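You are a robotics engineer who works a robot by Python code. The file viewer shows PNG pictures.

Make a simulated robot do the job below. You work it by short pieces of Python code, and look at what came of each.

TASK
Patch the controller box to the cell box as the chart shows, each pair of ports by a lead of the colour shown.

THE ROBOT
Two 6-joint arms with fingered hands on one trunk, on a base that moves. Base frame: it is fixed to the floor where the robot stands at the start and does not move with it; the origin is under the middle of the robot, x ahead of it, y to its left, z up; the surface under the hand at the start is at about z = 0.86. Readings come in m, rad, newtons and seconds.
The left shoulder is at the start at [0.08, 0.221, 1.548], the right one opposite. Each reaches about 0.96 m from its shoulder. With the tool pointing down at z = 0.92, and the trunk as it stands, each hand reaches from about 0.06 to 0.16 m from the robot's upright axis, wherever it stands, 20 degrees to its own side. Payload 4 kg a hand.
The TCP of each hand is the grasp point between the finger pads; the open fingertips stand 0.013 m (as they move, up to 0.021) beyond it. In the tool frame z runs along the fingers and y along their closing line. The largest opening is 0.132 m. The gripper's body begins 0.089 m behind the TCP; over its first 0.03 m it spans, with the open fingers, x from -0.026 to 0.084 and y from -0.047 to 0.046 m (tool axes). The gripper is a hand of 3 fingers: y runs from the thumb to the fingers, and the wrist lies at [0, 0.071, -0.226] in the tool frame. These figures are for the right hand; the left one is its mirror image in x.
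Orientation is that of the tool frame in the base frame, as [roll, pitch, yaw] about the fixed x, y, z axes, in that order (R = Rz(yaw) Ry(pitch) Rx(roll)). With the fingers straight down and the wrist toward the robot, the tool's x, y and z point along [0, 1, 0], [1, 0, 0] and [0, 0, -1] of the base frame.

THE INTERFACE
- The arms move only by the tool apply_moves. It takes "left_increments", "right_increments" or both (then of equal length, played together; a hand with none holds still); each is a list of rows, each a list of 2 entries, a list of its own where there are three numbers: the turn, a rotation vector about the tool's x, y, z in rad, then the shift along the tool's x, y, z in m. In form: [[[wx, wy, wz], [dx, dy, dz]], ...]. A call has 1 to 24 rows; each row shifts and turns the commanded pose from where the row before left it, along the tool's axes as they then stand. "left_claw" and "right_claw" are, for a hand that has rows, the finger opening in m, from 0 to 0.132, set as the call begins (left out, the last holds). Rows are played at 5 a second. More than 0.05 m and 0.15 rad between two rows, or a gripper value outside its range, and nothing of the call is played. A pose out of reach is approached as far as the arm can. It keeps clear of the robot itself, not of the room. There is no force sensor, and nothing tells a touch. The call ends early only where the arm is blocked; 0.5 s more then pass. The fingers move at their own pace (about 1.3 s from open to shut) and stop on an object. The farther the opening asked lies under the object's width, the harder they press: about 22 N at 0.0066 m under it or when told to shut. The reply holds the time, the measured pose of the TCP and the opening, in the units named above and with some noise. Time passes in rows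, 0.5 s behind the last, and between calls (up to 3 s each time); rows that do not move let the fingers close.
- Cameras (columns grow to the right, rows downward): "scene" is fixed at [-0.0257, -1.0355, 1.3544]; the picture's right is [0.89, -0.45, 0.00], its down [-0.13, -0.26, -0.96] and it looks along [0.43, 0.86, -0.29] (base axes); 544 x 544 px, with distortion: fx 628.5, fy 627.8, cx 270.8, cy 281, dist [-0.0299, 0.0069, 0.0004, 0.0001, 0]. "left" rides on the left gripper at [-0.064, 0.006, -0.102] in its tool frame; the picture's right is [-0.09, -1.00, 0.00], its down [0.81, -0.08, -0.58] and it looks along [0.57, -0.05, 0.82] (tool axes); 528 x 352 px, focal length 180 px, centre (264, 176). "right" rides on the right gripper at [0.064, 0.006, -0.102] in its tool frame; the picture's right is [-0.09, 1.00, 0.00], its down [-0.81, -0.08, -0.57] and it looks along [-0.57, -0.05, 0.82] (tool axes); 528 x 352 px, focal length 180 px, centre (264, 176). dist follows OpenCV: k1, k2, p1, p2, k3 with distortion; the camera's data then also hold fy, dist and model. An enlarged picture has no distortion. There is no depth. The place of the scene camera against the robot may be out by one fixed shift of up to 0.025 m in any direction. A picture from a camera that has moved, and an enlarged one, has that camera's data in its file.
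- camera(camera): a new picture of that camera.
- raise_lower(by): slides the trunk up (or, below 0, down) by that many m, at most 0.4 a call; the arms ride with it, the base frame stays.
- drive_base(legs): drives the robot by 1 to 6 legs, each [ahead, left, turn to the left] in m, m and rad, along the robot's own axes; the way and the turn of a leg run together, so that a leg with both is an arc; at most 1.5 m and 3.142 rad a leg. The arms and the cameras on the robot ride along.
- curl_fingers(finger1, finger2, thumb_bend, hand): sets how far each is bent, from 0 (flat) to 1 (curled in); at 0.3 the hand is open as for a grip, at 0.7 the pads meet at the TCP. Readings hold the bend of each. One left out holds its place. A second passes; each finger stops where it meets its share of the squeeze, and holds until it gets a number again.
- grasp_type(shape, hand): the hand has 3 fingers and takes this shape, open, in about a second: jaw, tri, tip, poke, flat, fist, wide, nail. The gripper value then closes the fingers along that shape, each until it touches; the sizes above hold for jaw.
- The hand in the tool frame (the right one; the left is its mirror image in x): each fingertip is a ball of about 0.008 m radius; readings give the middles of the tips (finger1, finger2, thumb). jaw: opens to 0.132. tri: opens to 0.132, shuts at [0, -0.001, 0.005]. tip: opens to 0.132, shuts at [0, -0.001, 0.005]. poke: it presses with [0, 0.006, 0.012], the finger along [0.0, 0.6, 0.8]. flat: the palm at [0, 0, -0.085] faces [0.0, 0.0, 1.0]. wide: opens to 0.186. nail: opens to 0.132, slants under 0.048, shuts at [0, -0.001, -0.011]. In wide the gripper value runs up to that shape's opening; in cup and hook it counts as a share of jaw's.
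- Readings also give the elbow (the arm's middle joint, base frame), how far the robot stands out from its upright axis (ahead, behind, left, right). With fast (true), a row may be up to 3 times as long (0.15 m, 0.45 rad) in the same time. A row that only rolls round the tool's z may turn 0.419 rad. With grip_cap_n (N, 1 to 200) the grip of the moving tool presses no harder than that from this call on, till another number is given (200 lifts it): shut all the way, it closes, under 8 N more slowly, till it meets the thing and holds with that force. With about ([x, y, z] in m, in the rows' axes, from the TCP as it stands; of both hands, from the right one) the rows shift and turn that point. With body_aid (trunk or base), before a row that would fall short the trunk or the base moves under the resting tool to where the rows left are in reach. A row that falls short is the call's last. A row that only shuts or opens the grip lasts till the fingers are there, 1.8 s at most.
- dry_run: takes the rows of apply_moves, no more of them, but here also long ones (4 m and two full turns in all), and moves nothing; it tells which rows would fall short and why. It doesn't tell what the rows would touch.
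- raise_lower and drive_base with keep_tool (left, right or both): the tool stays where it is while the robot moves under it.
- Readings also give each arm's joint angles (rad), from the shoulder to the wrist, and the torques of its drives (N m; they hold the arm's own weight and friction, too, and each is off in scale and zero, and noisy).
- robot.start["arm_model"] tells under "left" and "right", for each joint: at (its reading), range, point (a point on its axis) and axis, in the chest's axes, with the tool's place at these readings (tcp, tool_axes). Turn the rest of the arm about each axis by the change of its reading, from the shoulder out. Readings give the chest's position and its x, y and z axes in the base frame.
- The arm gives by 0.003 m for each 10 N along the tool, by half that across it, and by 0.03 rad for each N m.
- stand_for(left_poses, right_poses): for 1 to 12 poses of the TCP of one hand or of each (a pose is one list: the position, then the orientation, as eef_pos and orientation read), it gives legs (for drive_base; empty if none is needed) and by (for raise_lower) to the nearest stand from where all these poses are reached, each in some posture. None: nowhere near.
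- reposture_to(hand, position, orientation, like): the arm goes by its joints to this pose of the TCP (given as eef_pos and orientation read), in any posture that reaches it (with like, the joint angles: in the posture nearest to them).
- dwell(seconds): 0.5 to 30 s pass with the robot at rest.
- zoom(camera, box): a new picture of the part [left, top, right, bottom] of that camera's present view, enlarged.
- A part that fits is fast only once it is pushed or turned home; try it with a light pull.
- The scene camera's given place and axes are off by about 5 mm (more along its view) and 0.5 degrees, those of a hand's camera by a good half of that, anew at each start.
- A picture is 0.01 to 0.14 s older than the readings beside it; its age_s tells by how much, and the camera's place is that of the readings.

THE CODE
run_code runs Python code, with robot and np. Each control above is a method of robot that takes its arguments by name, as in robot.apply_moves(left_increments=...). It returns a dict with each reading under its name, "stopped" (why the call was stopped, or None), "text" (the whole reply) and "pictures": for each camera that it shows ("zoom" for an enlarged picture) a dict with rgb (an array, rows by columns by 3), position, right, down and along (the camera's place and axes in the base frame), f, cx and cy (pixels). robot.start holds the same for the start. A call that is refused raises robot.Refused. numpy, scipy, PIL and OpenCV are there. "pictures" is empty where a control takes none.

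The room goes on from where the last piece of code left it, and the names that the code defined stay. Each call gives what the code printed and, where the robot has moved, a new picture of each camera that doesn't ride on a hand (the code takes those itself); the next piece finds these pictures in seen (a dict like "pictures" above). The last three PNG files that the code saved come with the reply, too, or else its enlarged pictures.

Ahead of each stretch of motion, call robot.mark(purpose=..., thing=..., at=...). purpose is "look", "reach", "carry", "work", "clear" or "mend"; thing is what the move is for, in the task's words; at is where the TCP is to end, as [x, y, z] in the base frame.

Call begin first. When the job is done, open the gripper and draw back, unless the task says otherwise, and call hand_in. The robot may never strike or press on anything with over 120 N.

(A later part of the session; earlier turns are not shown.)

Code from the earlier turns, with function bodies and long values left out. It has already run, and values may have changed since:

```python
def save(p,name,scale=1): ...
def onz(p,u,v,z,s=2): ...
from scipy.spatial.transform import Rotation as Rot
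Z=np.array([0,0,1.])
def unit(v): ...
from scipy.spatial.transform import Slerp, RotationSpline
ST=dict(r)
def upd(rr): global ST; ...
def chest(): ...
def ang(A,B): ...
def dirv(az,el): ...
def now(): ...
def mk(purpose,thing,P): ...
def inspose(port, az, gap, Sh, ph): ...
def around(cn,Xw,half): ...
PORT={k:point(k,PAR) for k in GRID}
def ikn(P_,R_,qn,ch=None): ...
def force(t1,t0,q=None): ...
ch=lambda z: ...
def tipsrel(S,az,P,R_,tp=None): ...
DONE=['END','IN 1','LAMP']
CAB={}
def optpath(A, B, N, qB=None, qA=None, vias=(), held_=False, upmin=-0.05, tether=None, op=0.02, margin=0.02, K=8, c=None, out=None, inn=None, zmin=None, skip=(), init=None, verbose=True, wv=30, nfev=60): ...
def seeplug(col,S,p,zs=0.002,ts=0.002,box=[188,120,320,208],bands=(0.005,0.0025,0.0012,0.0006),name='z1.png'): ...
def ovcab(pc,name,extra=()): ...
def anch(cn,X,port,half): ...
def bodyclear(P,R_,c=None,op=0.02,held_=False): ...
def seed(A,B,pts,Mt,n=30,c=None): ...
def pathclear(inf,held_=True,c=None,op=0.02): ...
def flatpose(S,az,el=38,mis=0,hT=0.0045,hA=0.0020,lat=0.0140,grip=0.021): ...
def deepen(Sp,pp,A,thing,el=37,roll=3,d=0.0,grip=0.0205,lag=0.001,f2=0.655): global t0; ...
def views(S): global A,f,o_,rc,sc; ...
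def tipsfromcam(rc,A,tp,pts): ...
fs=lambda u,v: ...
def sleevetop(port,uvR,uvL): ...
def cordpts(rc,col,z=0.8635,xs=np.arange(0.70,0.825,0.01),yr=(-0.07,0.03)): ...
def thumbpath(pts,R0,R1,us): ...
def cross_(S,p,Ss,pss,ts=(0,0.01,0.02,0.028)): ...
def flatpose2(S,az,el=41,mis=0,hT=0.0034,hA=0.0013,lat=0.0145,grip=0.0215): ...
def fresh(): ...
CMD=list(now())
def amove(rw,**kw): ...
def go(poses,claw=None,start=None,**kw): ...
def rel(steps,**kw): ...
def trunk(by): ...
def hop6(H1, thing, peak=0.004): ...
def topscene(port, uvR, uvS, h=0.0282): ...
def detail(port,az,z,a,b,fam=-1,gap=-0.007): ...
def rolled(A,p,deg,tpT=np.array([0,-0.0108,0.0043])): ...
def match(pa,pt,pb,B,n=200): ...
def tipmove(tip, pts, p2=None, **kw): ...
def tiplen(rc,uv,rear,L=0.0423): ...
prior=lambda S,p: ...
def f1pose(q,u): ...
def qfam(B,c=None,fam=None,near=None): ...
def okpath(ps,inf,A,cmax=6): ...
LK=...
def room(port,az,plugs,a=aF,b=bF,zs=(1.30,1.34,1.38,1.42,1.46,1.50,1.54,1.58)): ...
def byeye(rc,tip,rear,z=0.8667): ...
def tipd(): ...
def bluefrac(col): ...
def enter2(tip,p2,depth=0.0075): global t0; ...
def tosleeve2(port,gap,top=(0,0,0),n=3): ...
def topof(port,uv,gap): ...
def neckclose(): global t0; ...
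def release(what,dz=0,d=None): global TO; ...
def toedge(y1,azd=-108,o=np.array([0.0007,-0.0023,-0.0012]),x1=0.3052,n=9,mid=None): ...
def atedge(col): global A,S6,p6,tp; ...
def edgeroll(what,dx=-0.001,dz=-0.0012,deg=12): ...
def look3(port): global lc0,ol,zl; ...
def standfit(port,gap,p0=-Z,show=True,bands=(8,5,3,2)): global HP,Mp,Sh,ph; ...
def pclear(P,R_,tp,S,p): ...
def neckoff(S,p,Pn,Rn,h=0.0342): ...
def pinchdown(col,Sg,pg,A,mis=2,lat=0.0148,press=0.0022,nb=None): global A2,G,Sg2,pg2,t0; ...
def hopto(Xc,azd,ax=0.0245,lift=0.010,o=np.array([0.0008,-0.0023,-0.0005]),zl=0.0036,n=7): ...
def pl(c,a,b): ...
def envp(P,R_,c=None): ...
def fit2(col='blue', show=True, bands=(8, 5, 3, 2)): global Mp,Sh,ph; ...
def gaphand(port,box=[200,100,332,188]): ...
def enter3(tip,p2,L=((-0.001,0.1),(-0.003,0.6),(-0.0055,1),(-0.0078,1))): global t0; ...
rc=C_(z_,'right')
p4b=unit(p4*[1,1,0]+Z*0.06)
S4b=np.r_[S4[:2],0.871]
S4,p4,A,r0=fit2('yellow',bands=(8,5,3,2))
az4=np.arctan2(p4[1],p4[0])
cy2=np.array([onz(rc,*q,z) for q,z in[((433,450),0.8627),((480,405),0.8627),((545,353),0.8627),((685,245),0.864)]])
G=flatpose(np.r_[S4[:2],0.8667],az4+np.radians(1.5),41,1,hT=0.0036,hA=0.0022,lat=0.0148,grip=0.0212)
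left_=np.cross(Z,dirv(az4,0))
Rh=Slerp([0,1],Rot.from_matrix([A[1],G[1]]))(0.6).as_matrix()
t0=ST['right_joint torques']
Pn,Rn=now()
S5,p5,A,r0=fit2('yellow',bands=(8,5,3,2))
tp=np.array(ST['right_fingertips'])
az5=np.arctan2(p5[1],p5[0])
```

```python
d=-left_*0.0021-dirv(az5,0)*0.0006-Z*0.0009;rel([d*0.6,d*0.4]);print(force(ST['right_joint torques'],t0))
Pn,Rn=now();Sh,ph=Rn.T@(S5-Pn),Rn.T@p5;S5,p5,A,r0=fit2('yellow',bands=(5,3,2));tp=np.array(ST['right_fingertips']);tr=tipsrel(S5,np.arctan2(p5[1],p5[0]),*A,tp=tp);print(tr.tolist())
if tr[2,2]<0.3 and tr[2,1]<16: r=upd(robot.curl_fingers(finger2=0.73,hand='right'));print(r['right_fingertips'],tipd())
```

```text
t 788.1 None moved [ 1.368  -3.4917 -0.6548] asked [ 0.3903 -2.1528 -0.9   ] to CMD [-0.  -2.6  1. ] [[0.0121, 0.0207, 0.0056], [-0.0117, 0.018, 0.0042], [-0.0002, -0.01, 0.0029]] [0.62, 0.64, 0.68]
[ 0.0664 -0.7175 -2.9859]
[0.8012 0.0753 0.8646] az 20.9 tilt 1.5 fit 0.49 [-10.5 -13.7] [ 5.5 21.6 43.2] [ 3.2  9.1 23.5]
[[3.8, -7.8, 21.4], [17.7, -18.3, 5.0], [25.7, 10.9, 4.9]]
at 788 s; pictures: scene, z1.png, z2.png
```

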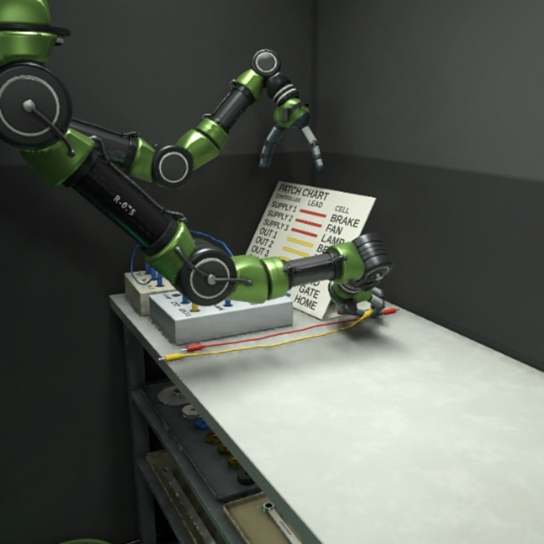

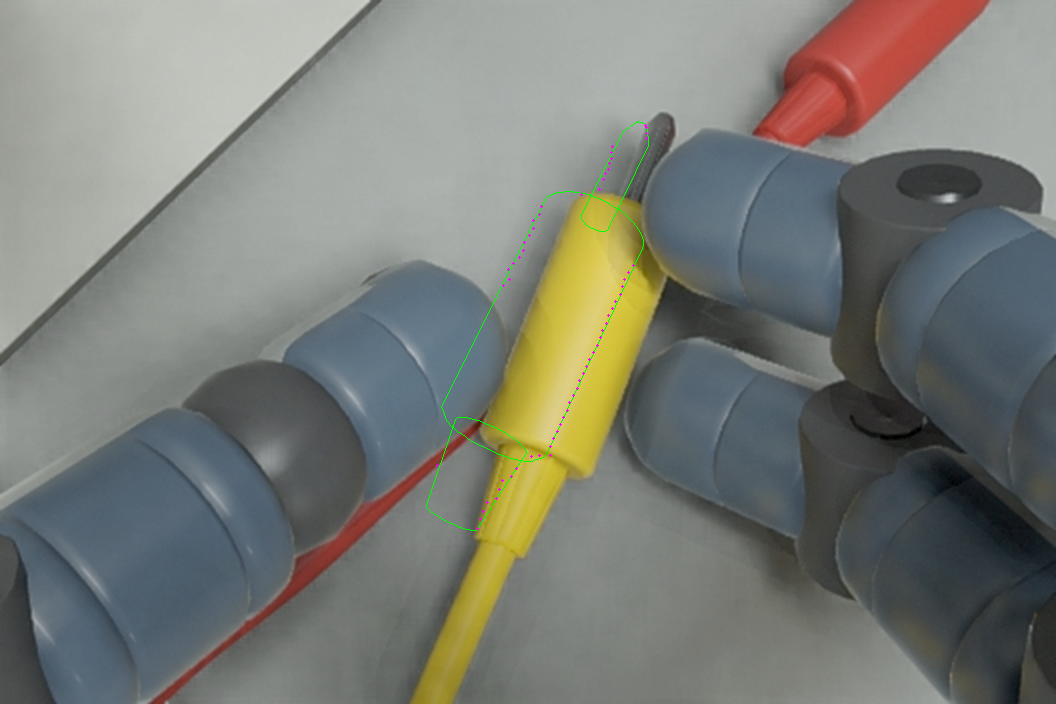

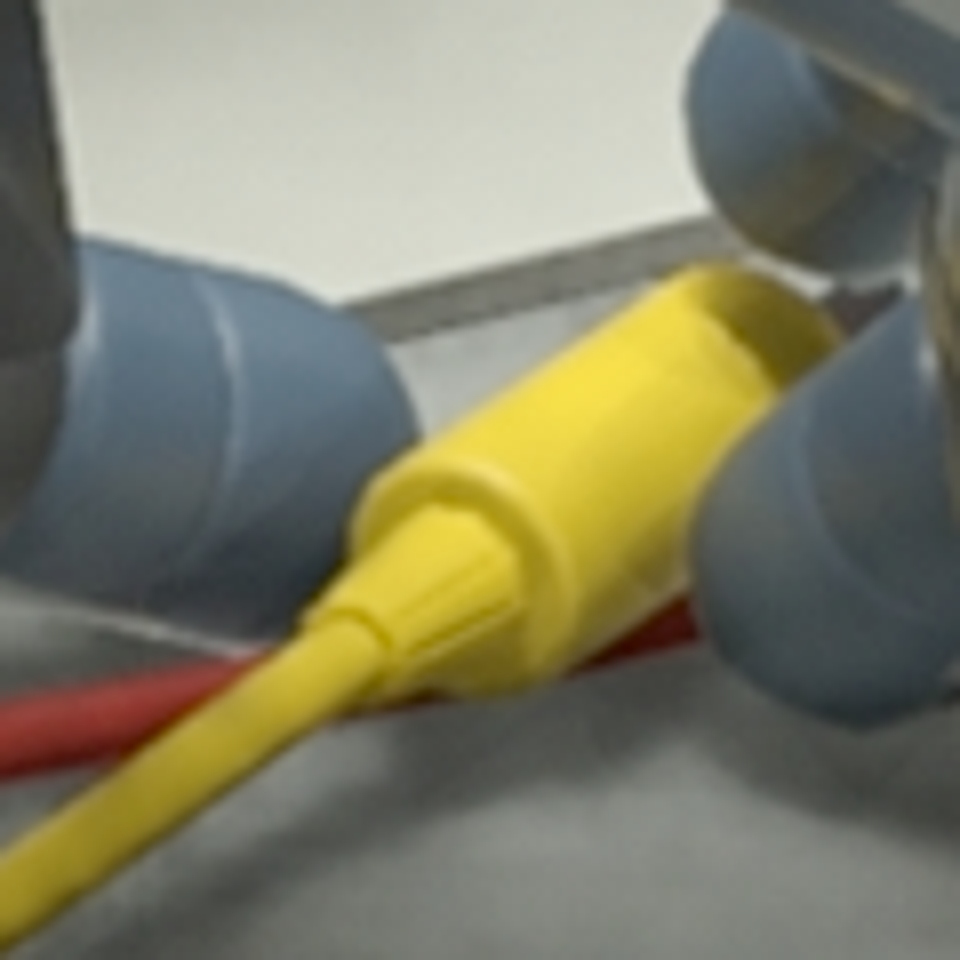

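```python
tp=np.array(ST['right_fingertips']);Pn,Rn=now();Sh,ph=Rn.T@(S5+left_*0.002-Pn),Rn.T@p5
S2,p2,A,r0=fit2('yellow',bands=(8,5,3,2));print(force(ST['right_joint torques'],t0),(A[0]-CMD[0])*1e3,np.round(A[0]+tp@A[1].T,4).tolist(),tipd(),'f1 %.1f'%((Sh-tp[0])@ph*1e3-8.4))
```

```text
[0.8018 0.0756 0.8663] az 23.2 tilt 20.4 fit 0.50 [ -9.  -11.3] [11.1 19.9 61.5] [ 4.8  9.8 23. ]
[ 0.0664 -0.7175 -2.9859] [-0.0446 -2.5675  0.9639] [[0.8005, 0.0667, 0.8861], [0.7912, 0.0519, 0.8696], [0.7734, 0.0763, 0.8696]] 30.297524651363844 f1 -10.9
at 788 s; pictures: z1.png, z2.png
```

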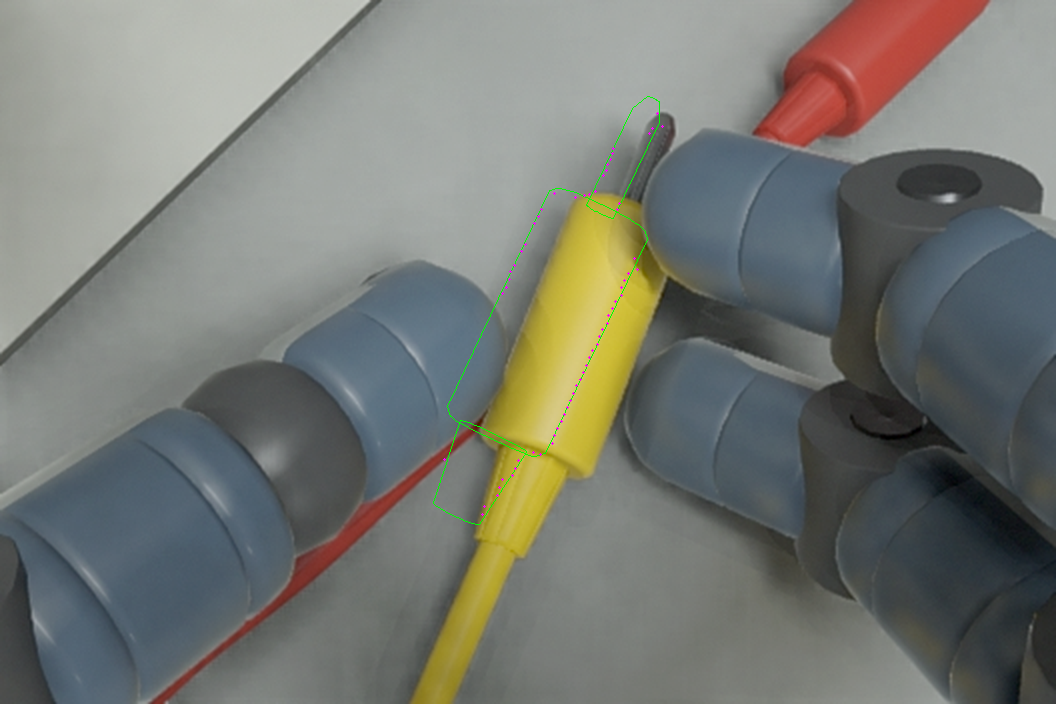

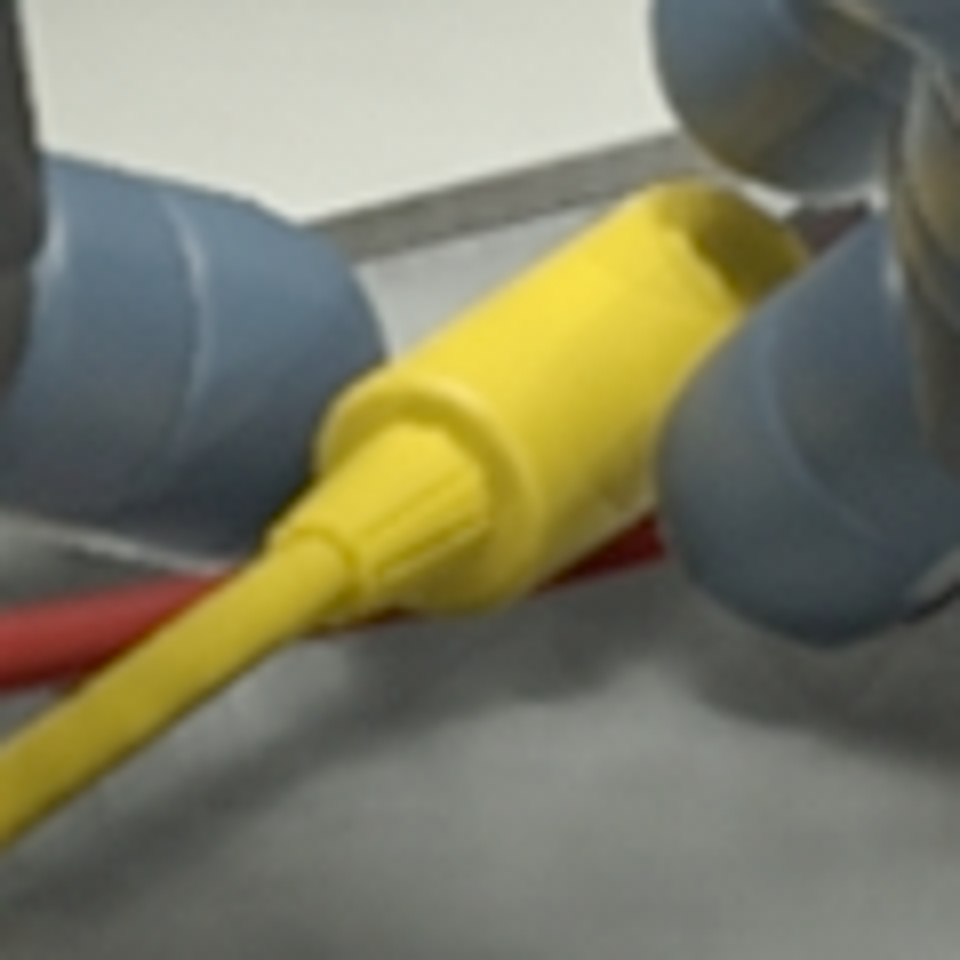

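```python
S5,p5,A=seeplug('yellow',np.array([0.8005,0.0725,0.8702]),unit(dirv(np.radians(25),0)+Z*0.06),zs=0.0004,ts=0.01,box=[180,110,340,217])
Sh,ph=A[1].T@(S5-A[0]),A[1].T@p5;S5,p5,A,r0=fit2('yellow',bands=(5,3,2));tp=np.array(ST['right_fingertips']);tr=tipsrel(S5,np.arctan2(p5[1],p5[0]),*A,tp=tp);print(tr.tolist(),S5-p5*0.021)
```

```text
S [0.8009 0.0725 0.8712] az 25.3 tilt 5.5 misfit [0.149] shift [] bleed [0.7]
[0.8008 0.0725 0.8709] az 25.4 tilt 4.9 fit 0.36 [-3.  -3.8] [ 0.5 20.4 45.8] [ 5.6 12.5 18. ]
[[2.8, -5.1, 15.2], [17.5, -14.5, -1.3], [23.1, 15.3, -1.3]] [0.7819 0.0635 0.8691]
at 788 s; pictures: z1.png, z2.png
```

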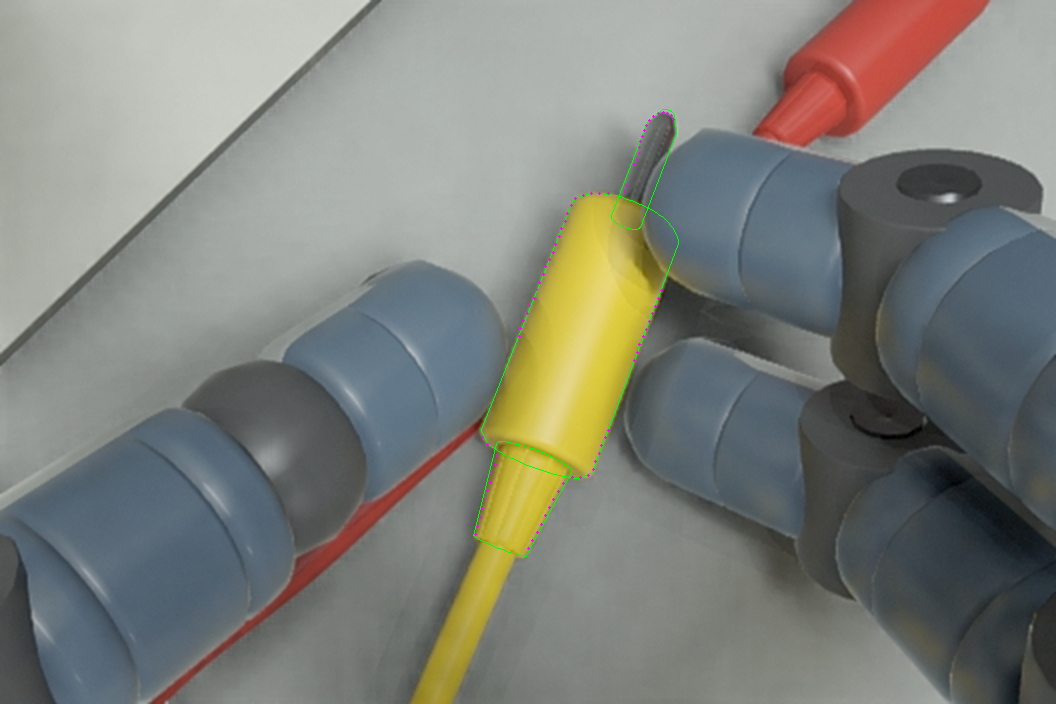

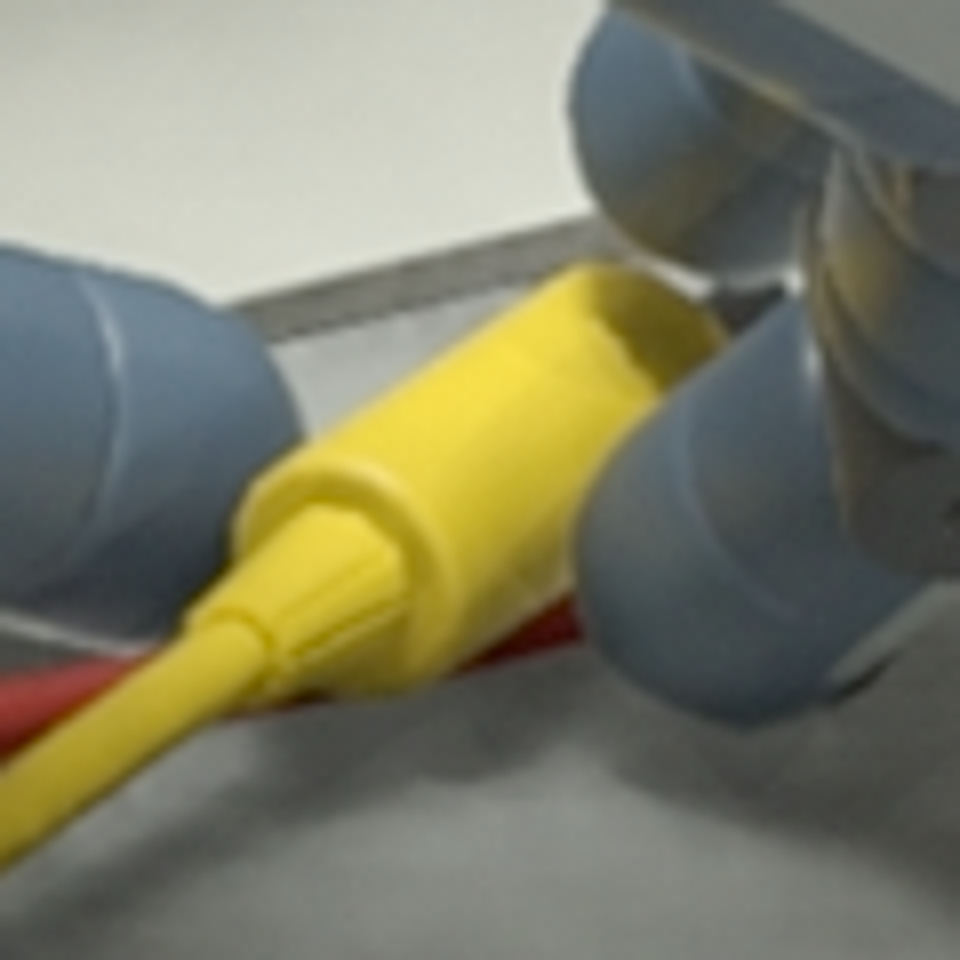

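```python
r=upd(robot.curl_fingers(finger2=0.73,hand='right'));print(r['right_fingertips'],tipd())
```

```text
[[0.0121, 0.0207, 0.0056], [-0.0125, 0.0116, 0.0038], [-0.0001, -0.0107, 0.006]] 25.61034947047775
at 790 s; pictures: scene
```

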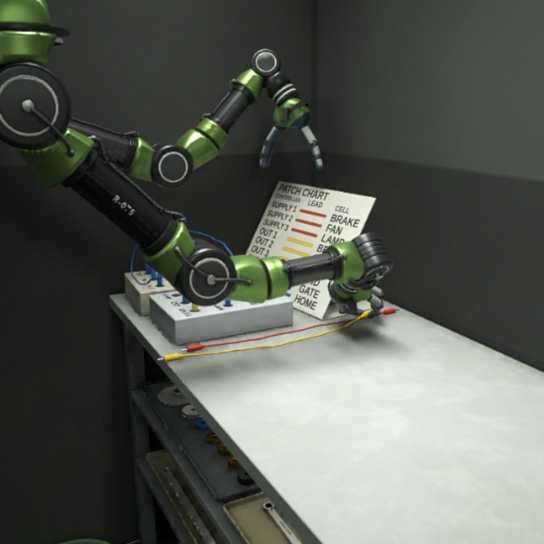

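```python
tp=np.array(ST['right_fingertips']);S6,p6,A=seeplug('yellow',S5+left_*0.003,unit(dirv(np.radians(28),0)+Z*0.06),zs=0.0006,ts=0.015,box=[180,110,340,217]);Sh,ph=A[1].T@(S6-A[0]),A[1].T@p6
S2,p2,A,r0=fit2('yellow',bands=(5,3,2));print(force(ST['right_joint torques'],t0),(A[0]-CMD[0])*1e3,np.round(A[0]+tp@A[1].T,4).tolist(),tipd(),'f1 %.1f'%((Sh-tp[0])@ph*1e3-8.4))
```

```text
S [0.7982 0.0748 0.8706] az 20.2 tilt 7.5 misfit [0.123] shift [] bleed [0.4]
[0.7983 0.0747 0.8698] az 19.7 tilt 4.2 fit 0.23 [-0.1 -3.1] [-0.7 20.5 46.3] [ 4.4 11.6 18.4]
[ 2.9815  0.6986 -6.4689] [-1.8384 -0.3773  1.1913] [[0.7987, 0.0689, 0.8862], [0.7844, 0.0573, 0.8675], [0.7731, 0.0803, 0.8677]] 25.61034947047775 f1 -8.1
at 790 s; pictures: z1.png, z2.png
```

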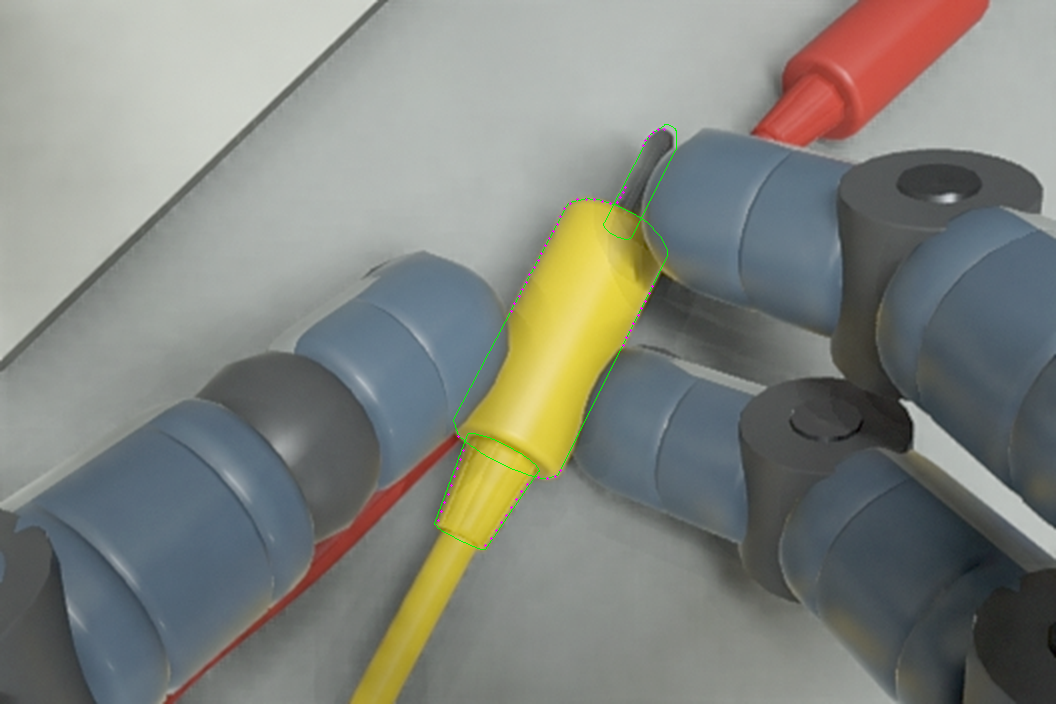

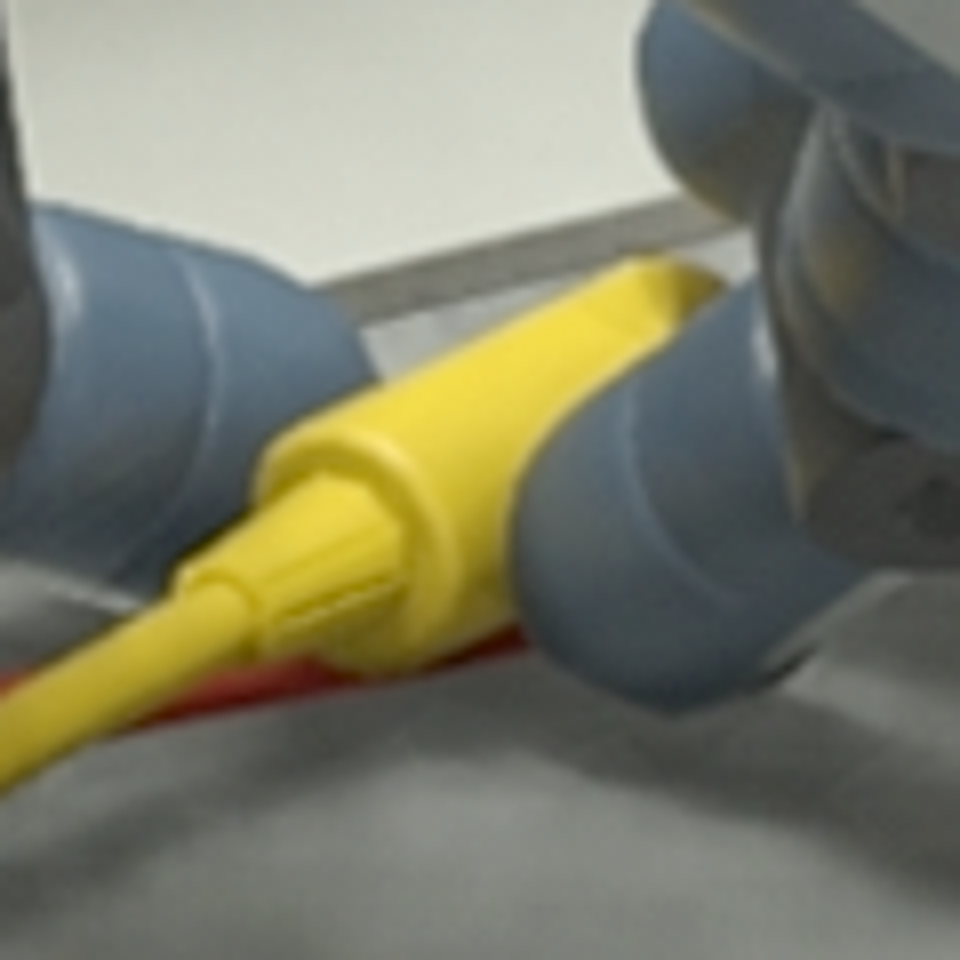

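```python
Mp=Sh+ph*((((tp[1]+tp[2])/2)-Sh)@ph);print(ph,np.round((tp[2]-tp[1])@ph*1e3,1))
for az in(-135,-120,-105,-90,-60,-45,-35,-25,-15,0):
    print(az,room('TABLE',az,list(DONE),a=Sh,b=ph,zs=(1.38,1.42,1.46,1.5,1.54)))
    detail('TABLE',az,1.46,Sh,ph)
print(np.round(np.array(CAB['red8']),3).tolist())
```

```text
[0.5298 0.4912 0.6914] -2.9
-135 (np.float64(0.3964913908625796), 1.38, 0.54, -1.7, 'BRAKE', 0, 134, 300)
-135 0.78 [-0.6, -0.16, 0.0, 1.78, -1.13, -0.65, -1.39] {'BRAKE': (9, 4), 'red8': [(-1, 5), (0, 13)], 'r4': [(0, 15)], 'b3': [(-1, 3), (-4, 4), (-5, 11), (3, 12), (-2, 14), (-3, 15)]}
-120 (np.float64(0.40708728394062016), 1.38, 0.54, -2.3, 'HOME', 1, 132, 305)
-120 0.77 [-0.43, -0.17, 0.0, 1.8, -0.55, -0.32, -2.01] {'HOME': (2, 14), 'red8': [(-3, 5)], 'b3': [(-10, 3), (-1, 4), (-8, 11), (-3, 12), (-13, 14), (-8, 15)]}
-105 (np.float64(0.41752585005733756), 1.54, 0.34, 2.3, 'HOME', 3, 130, 309)
-105 -
-90 (np.float64(0.4157945186637245), 1.46, 0.3, 2.5, 'LAMP', 3, 129, 312)
-90 -
-60 (np.float64(0.3466209638613013), 1.38, 0.43, 2.4, 'LAMP', -10, 87, 302)
-60 -
-45 (np.float64(0.37095757054325484), 1.38, 0.46, 2.3, 'LAMP', -5, 65, 298)
-45 -
-35 (np.float64(0.3832896267627011), 1.38, 0.33, 2.2, 'LAMP', -3, 54, 296)
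-35 -
-25 (np.float64(0.4236451052170837), 1.46, 0.29, 1.8, 'LAMP', 4, 46, 292)
-25 -
-15 (np.float64(0.3670384885170248), 1.42, 0.16, 1.8, 'LAMP', 12, 41, 289)
-15 -
0 None
0 -
[[0.532, 0.332, 0.959], [0.528, 0.339, 0.983], [0.512, 0.356, 0.991], [0.49, 0.364, 0.982], [0.47, 0.363, 0.965], [0.456, 0.35, 0.948], [0.45, 0.343, 0.924], [0.451, 0.328, 0.927], [0.458, 0.306, 0.922], [0.469, 0.285, 0.922], [0.48, 0.266, 0.927], [0.493, 0.248, 0.936], [0.506, 0.233, 0.948], [0.52, 0.219, 0.961], [0.531, 0.202, 0.972], [0.54, 0.183, 0.982], [0.547, 0.145, 0.98], [0.544, 0.136, 0.957]]
at 790 s; pictures: none, as the robot has not moved
```

```python
print(LK)
for az in(-110,-100,-90,-35,-30,-25,-20,-15):
    for gap in(-0.007,0.016): detail('TABLE',az,1.44,Sh,ph,fam=1,gap=gap)
B=inspose('TABLE',-22,-0.007,Sh,ph);print(np.round((B[0]+tp@B[1].T-PORT['TABLE'])*1e3).tolist(),np.round((B[0]+np.array([c for c,_ in LK])@B[1].T-PORT['TABLE'])*1e3).tolist())
print(np.round((np.array(CAB['red8'])[-7:]-PORT['TABLE'])*1e3).tolist());print(np.round((np.array(CAB['b3'])[-13:]-PORT['TABLE'])*1e3).tolist())
X=PORT['TABLE']+[0,0,0.03];lct=anch('left',X,'TABLE',60);ovcab(lct,'z1.png')
```

```text
[(array([0.012, 0.021, 0.005]), 0.008), (array([ 0.012,  0.038, -0.008]), 0.0095), (array([ 0.012,  0.045, -0.026]), 0.009), (array([ 0.012,  0.047, -0.046]), 0.011), (array([-0.012,  0.029, -0.008]), 0.0095), (array([-0.012,  0.04 , -0.046]), 0.011)]
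-110 -
-110 -
-100 0.16 [-0.23, -0.1, 0.0, 1.79, 0.86, -0.5, 2.84] {'LAMP': (12, 3), 'HOME': (9, 14), 'red8': [(1, 5)], 'b3': [(0, 3), (0, 4), (-2, 11), (-1, 12), (0, 15)]}
-100 0.07 [-0.23, -0.1, 0.0, 1.85, 0.77, -0.55, 2.93] {'red8': [(0, 1)]}
-90 0.41 [-0.16, -0.03, 0.0, 1.72, 1.09, -0.71, 2.59] {'LAMP': (3, 3), 'b3': [(1, 4), (3, 11), (0, 12)]}
-90 0.32 [-0.16, -0.03, 0.0, 1.78, 1.02, -0.74, 2.68] {'red8': [(1, 1)]}
-35 0.38 [-0.1, 0.53, 0.0, 0.94, 1.35, -1.63, 2.03] {'LAMP': (2, 4), 'red8': [(-6, 4)]}
-35 0.36 [-0.1, 0.52, 0.0, 1.03, 1.36, -1.64, 2.11] {'LAMP': (13, 11), 'red8': [(-1, 4), (-5, 12)]}
-30 0.32 [-0.11, 0.6, 0.0, 0.82, 1.34, -1.69, 1.97] {'LAMP': (5, 4), 'red8': [(-2, 4)]}
-30 0.3 [-0.11, 0.58, 0.0, 0.93, 1.35, -1.71, 2.05] {'red8': [(1, 4), (-5, 12)]}
-25 0.26 [-0.13, 0.68, 0.0, 0.68, 1.31, -1.74, 1.89] {'LAMP': (8, 12), 'red8': [(2, 4)]}
-25 0.24 [-0.13, 0.65, 0.0, 0.81, 1.33, -1.77, 1.98] {'red8': [(-4, 12)]}
-20 0.22 [-0.14, 0.79, 0.0, 0.48, 1.27, -1.79, 1.78] {'LAMP': (9, 12)}
-20 0.19 [-0.14, 0.73, 0.0, 0.66, 1.3, -1.82, 1.9] {'red8': [(-2, 12)]}
-15 -
-15 0.15 [-0.16, 0.84, 0.0, 0.46, 1.25, -1.86, 1.78] {'red8': [(0, 12)]}
[[13.0, -12.0, 7.0], [-5.0, -10.0, 26.0], [5.0, 13.0, 29.0]] [[13.0, -12.0, 8.0], [19.0, -33.0, 8.0], [29.0, -47.0, 17.0], [41.0, -57.0, 30.0], [0.0, -31.0, 26.0], [21.0, -57.0, 46.0]]
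[[-50.0, 55.0, 17.0], [-37.0, 40.0, 30.0], [-24.0, 26.0, 43.0], [-12.0, 9.0, 54.0], [-3.0, -10.0, 63.0], [3.0, -48.0, 62.0], [0.0, -57.0, 39.0]]
[[-81.0, 18.0, 59.0], [-75.0, 0.0, 59.0], [-68.0, -17.0, 56.0], [-59.0, -32.0, 50.0], [-47.0, -42.0, 40.0], [-36.0, -38.0, 27.0], [-34.0, -21.0, 21.0], [-41.0, -7.0, 29.0], [-55.0, -5.0, 41.0], [-67.0, -13.0, 52.0], [-74.0, -29.0, 59.0], [-75.0, -47.0, 56.0], [-73.0, -58.0, 41.0]]
left ring 1.0
at 790 s; pictures: z1.png
```

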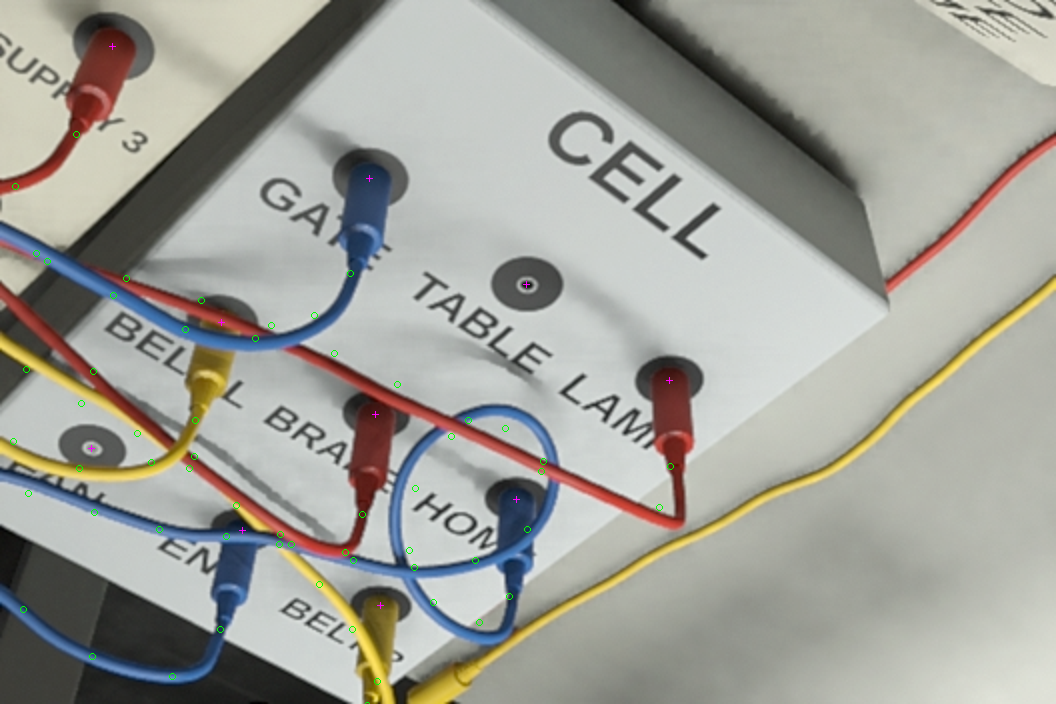

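```python
print(ST['time'], ST['right_fingertips'])
P,R_=CMD;lift=[(P+d_,R_) for d_ in np.array([[0,-0.001,0.005],[0.001,-0.008,0.014],[0.001,-0.022,0.024],[0,-0.034,0.030]])];print([envp(*q) for q in lift])
dz=0.095;zc_=ST['chest position'][2]+dz;cc=ch(zc_);print([envp(lift[-1][0]+Z*k,R_,ch(ST['chest position'][2]+k)) for k in(0.03,0.06,dz)])
A=(lift[-1][0]+Z*dz,R_);B=inspose('TABLE',-24,0.016,Sh,ph);print(bodyclear(*B,c=cc,held_=True),np.degrees(ang(A[1],B[1])))
for gap in(-0.007,0.016): detail('TABLE',-24,zc_,Sh,ph,fam=1,gap=gap)
V=[[0.71,0.0,1.03],[0.615,0.10,1.04],[0.572,0.185,0.99]]
qA=ikn(*A,np.array(ST['right_joint angles']),cc);qB=qfam(B,cc,1)
Q0=seed(A,B,[(V[0],0.25),(V[1],0.7),(V[2],1)],Mp,c=cc)
ps,inf=optpath(A,B,20,held_=True,init=Q0,vias=V,wv=25,upmin=-0.05,out=((-0.6,-0.5,0.6),0.015),inn=((-1,0.1,-0.6),0.02),margin=0.03,c=cc,qA=qA,qB=qB)
print(np.round([p+R1@Mp for p,R1 in ps],3).tolist());pathclear(inf,c=cc);print(np.round([R1@ph for p,R1 in ps][::2],2).tolist());print(np.round(inf['Q'][::4],2))
```

```text
789.6 [[0.0121, 0.0207, 0.0056], [-0.0125, 0.0116, 0.0038], [-0.0001, -0.0107, 0.006]]
[(0.4, 0.95, 'chart 14 (8) back 97'), (0.38, 0.97, 'chart 22 (8) back 96'), (0.34, 1.0, 'chart 37 (8) back 96'), (0.31, 1.01, 'chart 47 (5) back 97')]
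[(0.32, 1.01, 'chart 41 (13) back 97'), (0.32, 1.01, 'chart 38 (13) back 97'), (0.32, 1.01, 'chart 38 (13) back 97')]
([-0.13, 0.65, 0.0, 0.83, 1.33, -1.79, 2.0], 0.22, {'cell': 15, 'plugs': 2, 'cables': -5}) 101.81927424348608
-24 0.24 [-0.13, 0.68, 0.0, 0.71, 1.31, -1.77, 1.91] {'LAMP': (8, 12), 'red8': [(2, 4)]}
-24 0.22 [-0.13, 0.65, 0.0, 0.83, 1.33, -1.79, 2.0] {'red8': [(-4, 12)]}
{'cost': 0.54, 'pen': {'len': 0.06, 'rot': 0.1, 'q': 0.05, 'acc': 0.14, 'qacc': 0.1, 'clear': 0.03, 'in': 0.04}, 'clear': {'cell': 0.028, 'plugs': 0.016, 'cables': 0.01}, 'wmax': 0.124, 'vmax': 0.026, 'upmin': -0.013, 'end': [0.122, 0.009]}
[[0.776, 0.03, 0.996], [0.767, 0.023, 1.004], [0.756, 0.015, 1.01], [0.745, 0.008, 1.016], [0.731, 0.003, 1.022], [0.715, 0.002, 1.028], [0.7, 0.007, 1.033], [0.685, 0.017, 1.037], [0.669, 0.031, 1.04], [0.653, 0.049, 1.042], [0.638, 0.069, 1.042], [0.625, 0.09, 1.039], [0.613, 0.112, 1.034], [0.604, 0.134, 1.026], [0.595, 0.155, 1.015], [0.587, 0.173, 1.003], [0.579, 0.187, 0.991], [0.566, 0.194, 0.98], [0.552, 0.194, 0.972], [0.544, 0.193, 0.969]]
cell [99, 99, 99, 99, 99, 99, 99, 99, 99, 99, 99, 99, 99, 90, 78, 65, 52, 40, 28, 19, 16]
plugs [99, 99, 99, 99, 99, 99, 99, 99, 99, 99, 99, 99, 90, 68, 50, 36, 30, 25, 16, 6, 2]
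cables [99, 99, 99, 99, 99, 99, 99, 99, 99, 99, 99, 99, 99, 78, 57, 40, 28, 20, 10, 1, -5]
[[0.95, 0.31, 0.04], [0.98, 0.2, -0.09], [0.97, 0.1, -0.24], [0.91, 0.04, -0.41], [0.82, 0.05, -0.57], [0.7, 0.1, -0.71], [0.57, 0.15, -0.81], [0.42, 0.15, -0.9], [0.27, 0.11, -0.96], [0.07, 0.03, -1.0]]
[[ 0.08  0.68  0.    1.01  0.8  -1.69  0.31]
 [ 0.15  0.64  0.    1.14  0.99 -1.81  0.71]
 [ 0.18  0.58  0.    1.29  1.23 -1.86  1.24]
 [ 0.09  0.55  0.    1.28  1.39 -1.86  1.63]
 [-0.07  0.6   0.    1.05  1.38 -1.8   1.8 ]
 [-0.13  0.65  0.    0.83  1.33 -1.79  2.  ]]
at 790 s; pictures: none, as the robot has not moved
```

```python
mk('carry','third yellow lead, plug to TABLE',B[0]);go(lift);trunk(dz);print(tipd())
```

```text
t 791.4 err [-2.1 -3.2  0.7] to CMD [-2.1 -3.2  0.7] [ 0.001 -0.004  0.   ] cz 1.3359
793.3 None [0.0062, 0.169, 1.4268] to CMD [ 0.7 -3.8  0.4] [[0.0121, 0.0207, 0.0056], [-0.0125, 0.0116, 0.0038], [-0.0001, -0.0102, 0.0043]]
25.084855989221865
at 793 s; pictures: scene, 3301_zoom.png
```

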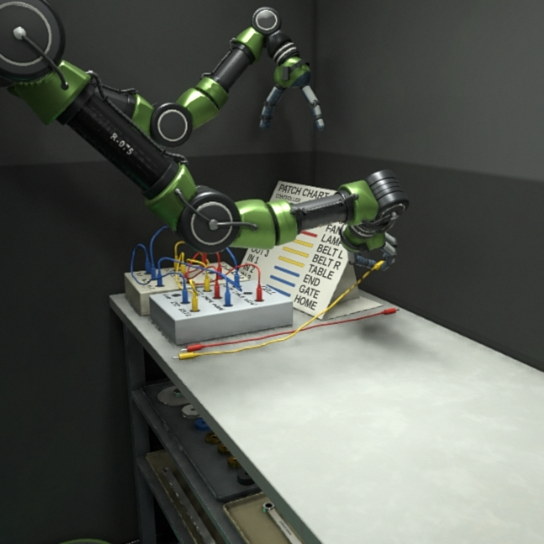

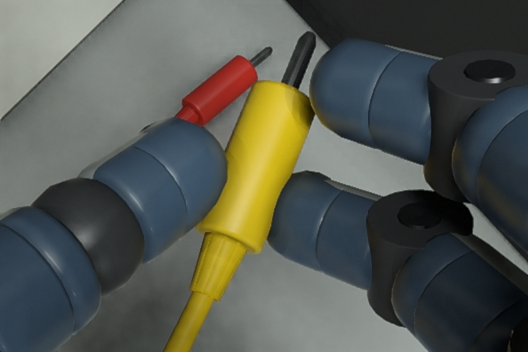

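```python
Sh0,ph0=Sh.copy(),ph.copy();Pn,Rn=now();S6,p6,A_=seeplug('yellow',Pn+Rn@Sh,unit(Rn@ph+Z*0.08),zs=0.002,ts=0.1,box=[180,110,340,217]);Sh,ph=A_[1].T@(S6-A_[0]),A_[1].T@p6
S2,p2,A_,r0=fit2('yellow',bands=(5,3,2));tp=np.array(ST['right_fingertips']);print('f1 %.1f'%((Sh-tp[0])@ph*1e3-8.4),ph0,ph)
save(around('scene',np.array([0.55,0.04,0.92]),140),'z3.png',2)
```

```text
S [0.7989 0.0387 0.9963] az 25.1 tilt 8.7 misfit [0.111] shift [] bleed [-0.2]
[0.7994 0.0387 0.9943] az 24.6 tilt 5.1 fit 0.21 [-1.6 -0.8] [-0.1 20.2 46.4] [ 5.3  9.8 17.9]
f1 -8.5 [0.5298 0.4912 0.6914] [0.5875 0.424  0.6892]
at 793 s; pictures: z1.png, z2.png, z3.png
```

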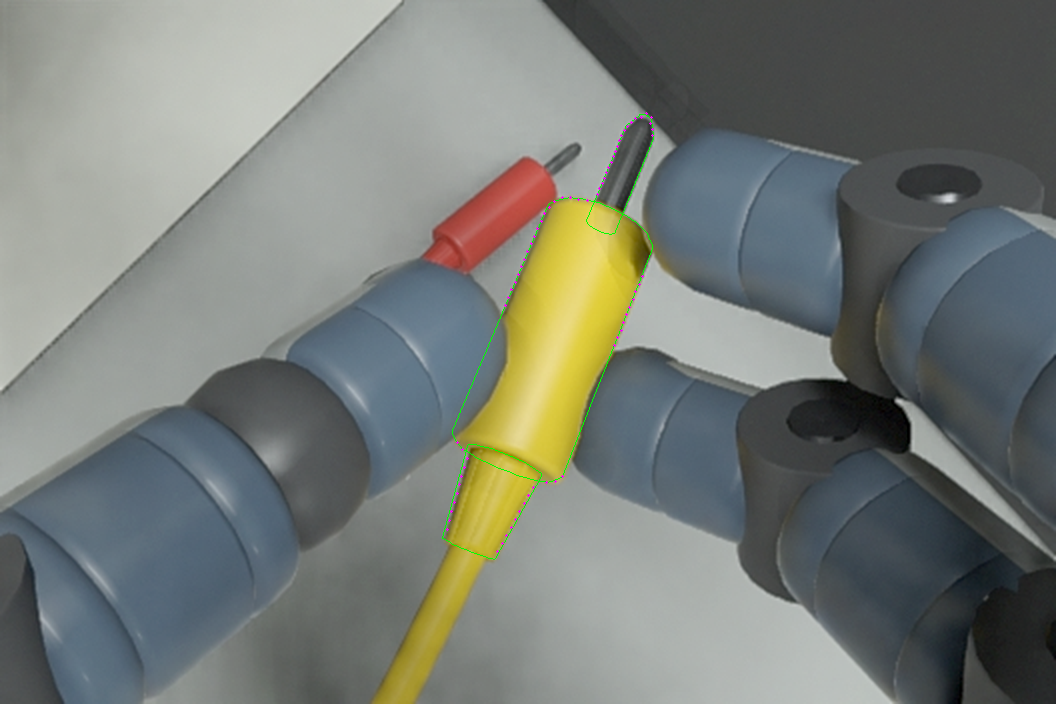

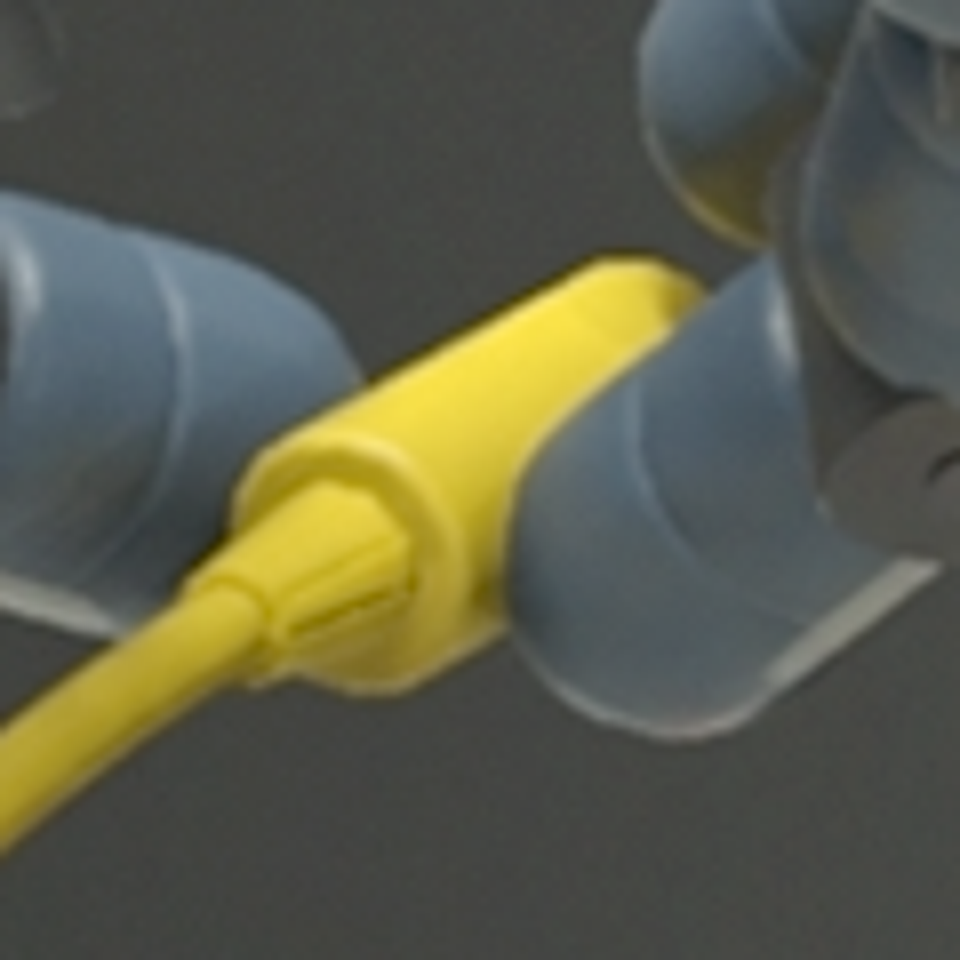

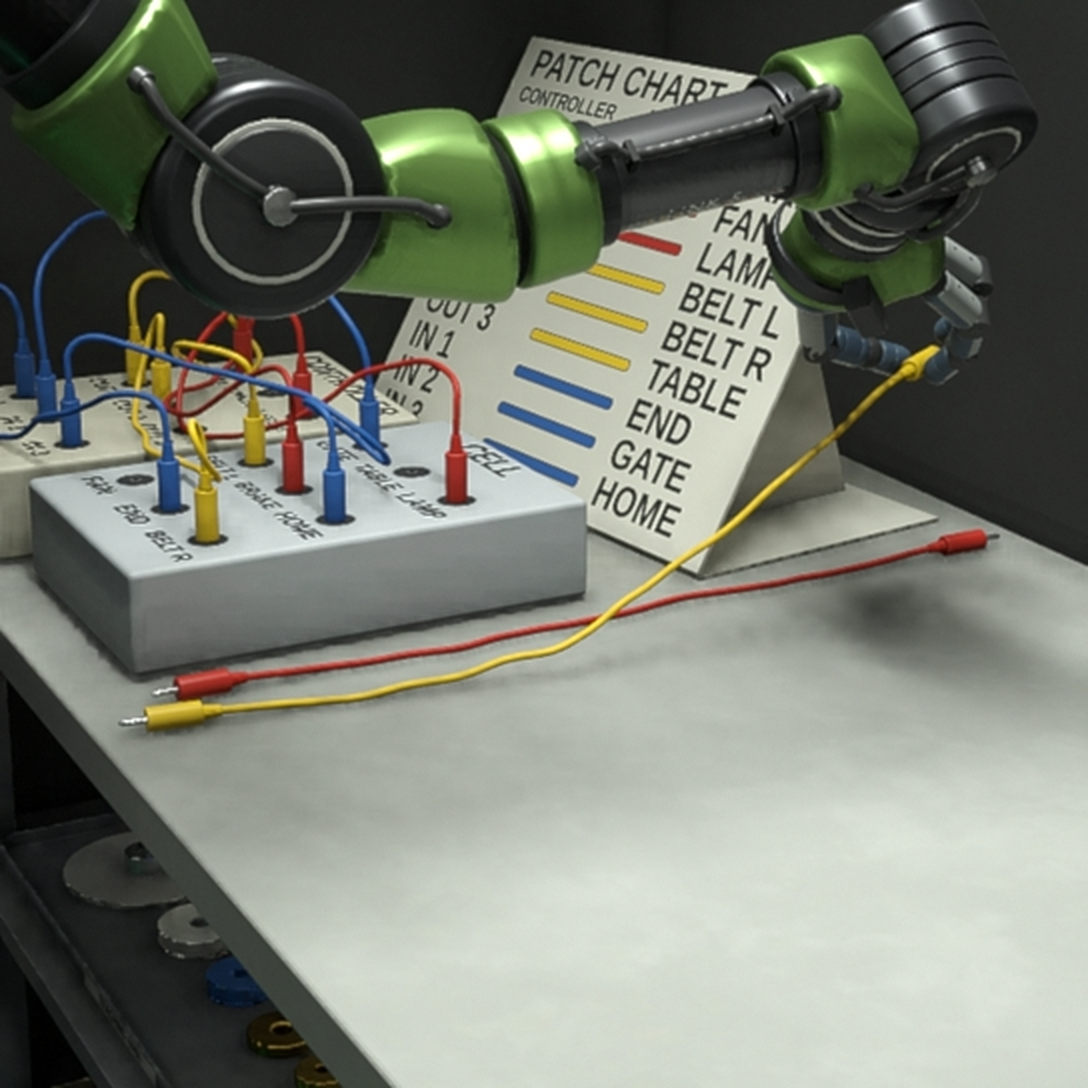

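```python
cc=chest();A=tuple(CMD);B=inspose('TABLE',-24,0.016,Sh,ph);qB=qfam(B,cc,1)
for gap in(-0.007,0.016): detail('TABLE',-24,ST['chest position'][2],Sh,ph,fam=1,gap=gap)
V=[[0.725,0.01,1.05],[0.625,0.10,1.06],[0.574,0.185,0.995]]
Q0=seed(A,B,[(V[0],0.25),(V[1],0.7),(V[2],1)],Mp,c=cc)
ps,inf=optpath(A,B,19,held_=True,init=Q0,vias=V,wv=25,upmin=-0.05,out=((-0.5,-0.4,0.7),0.015),inn=((-1,0.1,-0.6),0.02),margin=0.03,c=cc,qB=qB)
print(np.round([p+R1@Mp for p,R1 in ps],3).tolist());pathclear(inf,c=cc)
if okpath(ps,inf,A): go(ps);print(ST['right_fingertips'],tipd())
```

```text
-24 0.24 [-0.14, 0.73, 0.0, 0.65, 1.26, -1.76, 1.96] {'LAMP': (8, 12)}
-24 0.21 [-0.14, 0.69, 0.0, 0.78, 1.28, -1.79, 2.06] {'red8': [(-4, 12)]}
{'cost': 0.61, 'pen': {'len': 0.07, 'rot': 0.11, 'q': 0.05, 'acc': 0.16, 'qacc': 0.11, 'clear': 0.04, 'in': 0.04}, 'clear': {'cell': 0.029, 'plugs': 0.018, 'cables': 0.01}, 'wmax': 0.134, 'vmax': 0.028, 'upmin': -0.015, 'end': [0.131, 0.01]}
[[0.776, 0.031, 0.998], [0.768, 0.024, 1.009], [0.759, 0.018, 1.02], [0.749, 0.013, 1.03], [0.736, 0.011, 1.041], [0.721, 0.014, 1.051], [0.705, 0.022, 1.058], [0.688, 0.035, 1.062], [0.67, 0.051, 1.065], [0.653, 0.07, 1.064], [0.636, 0.09, 1.06], [0.622, 0.112, 1.052], [0.609, 0.133, 1.04], [0.598, 0.154, 1.026], [0.588, 0.172, 1.01], [0.579, 0.186, 0.995], [0.568, 0.194, 0.981], [0.553, 0.195, 0.972], [0.544, 0.193, 0.969]]
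cell [99, 99, 99, 99, 99, 99, 99, 99, 99, 99, 99, 99, 99, 93, 76, 59, 44, 29, 19, 16]
plugs [99, 99, 99, 99, 99, 99, 99, 99, 99, 99, 99, 99, 85, 63, 44, 32, 28, 18, 8, 3]
cables [99, 99, 99, 99, 99, 99, 99, 99, 99, 99, 99, 99, 94, 70, 48, 32, 20, 10, 2, -5]
right 19 rows; far: [] min margin 0.15 max step 0.16 end q [-0.14  0.68  0.    0.8   1.29 -1.79  2.07]
right clear {'table': (0.082, 18, 0), 'back': (0.101, 0, 0), 'left': (0.293, 17, 2), 'cell': (0.022, 18, 0), 'ctrl': (0.092, 18, 2), 'chart': (0.042, 0, 2)}
every row is in reach
t 797.6 err [-0.1 -3.5  0.7] to CMD [-0.1 -3.5  0.7] [ 0.001 -0.003  0.001] cz 1.4271
[[0.0121, 0.0207, 0.0056], [-0.0121, 0.0122, 0.0044], [-0.0001, -0.0102, 0.0043]] 25.412005036989903
at 798 s; pictures: scene
```

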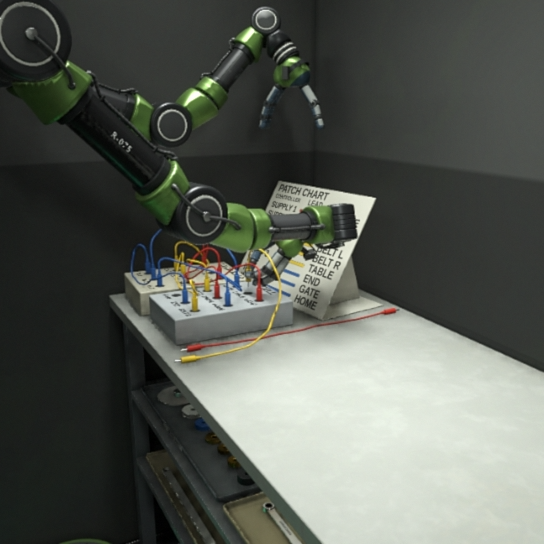

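```python
look3('TABLE')
```

```text
crop origin (384, 410)
left origin (398, 210)
at 798 s; pictures: z1.png, z2.png, z3.png
```

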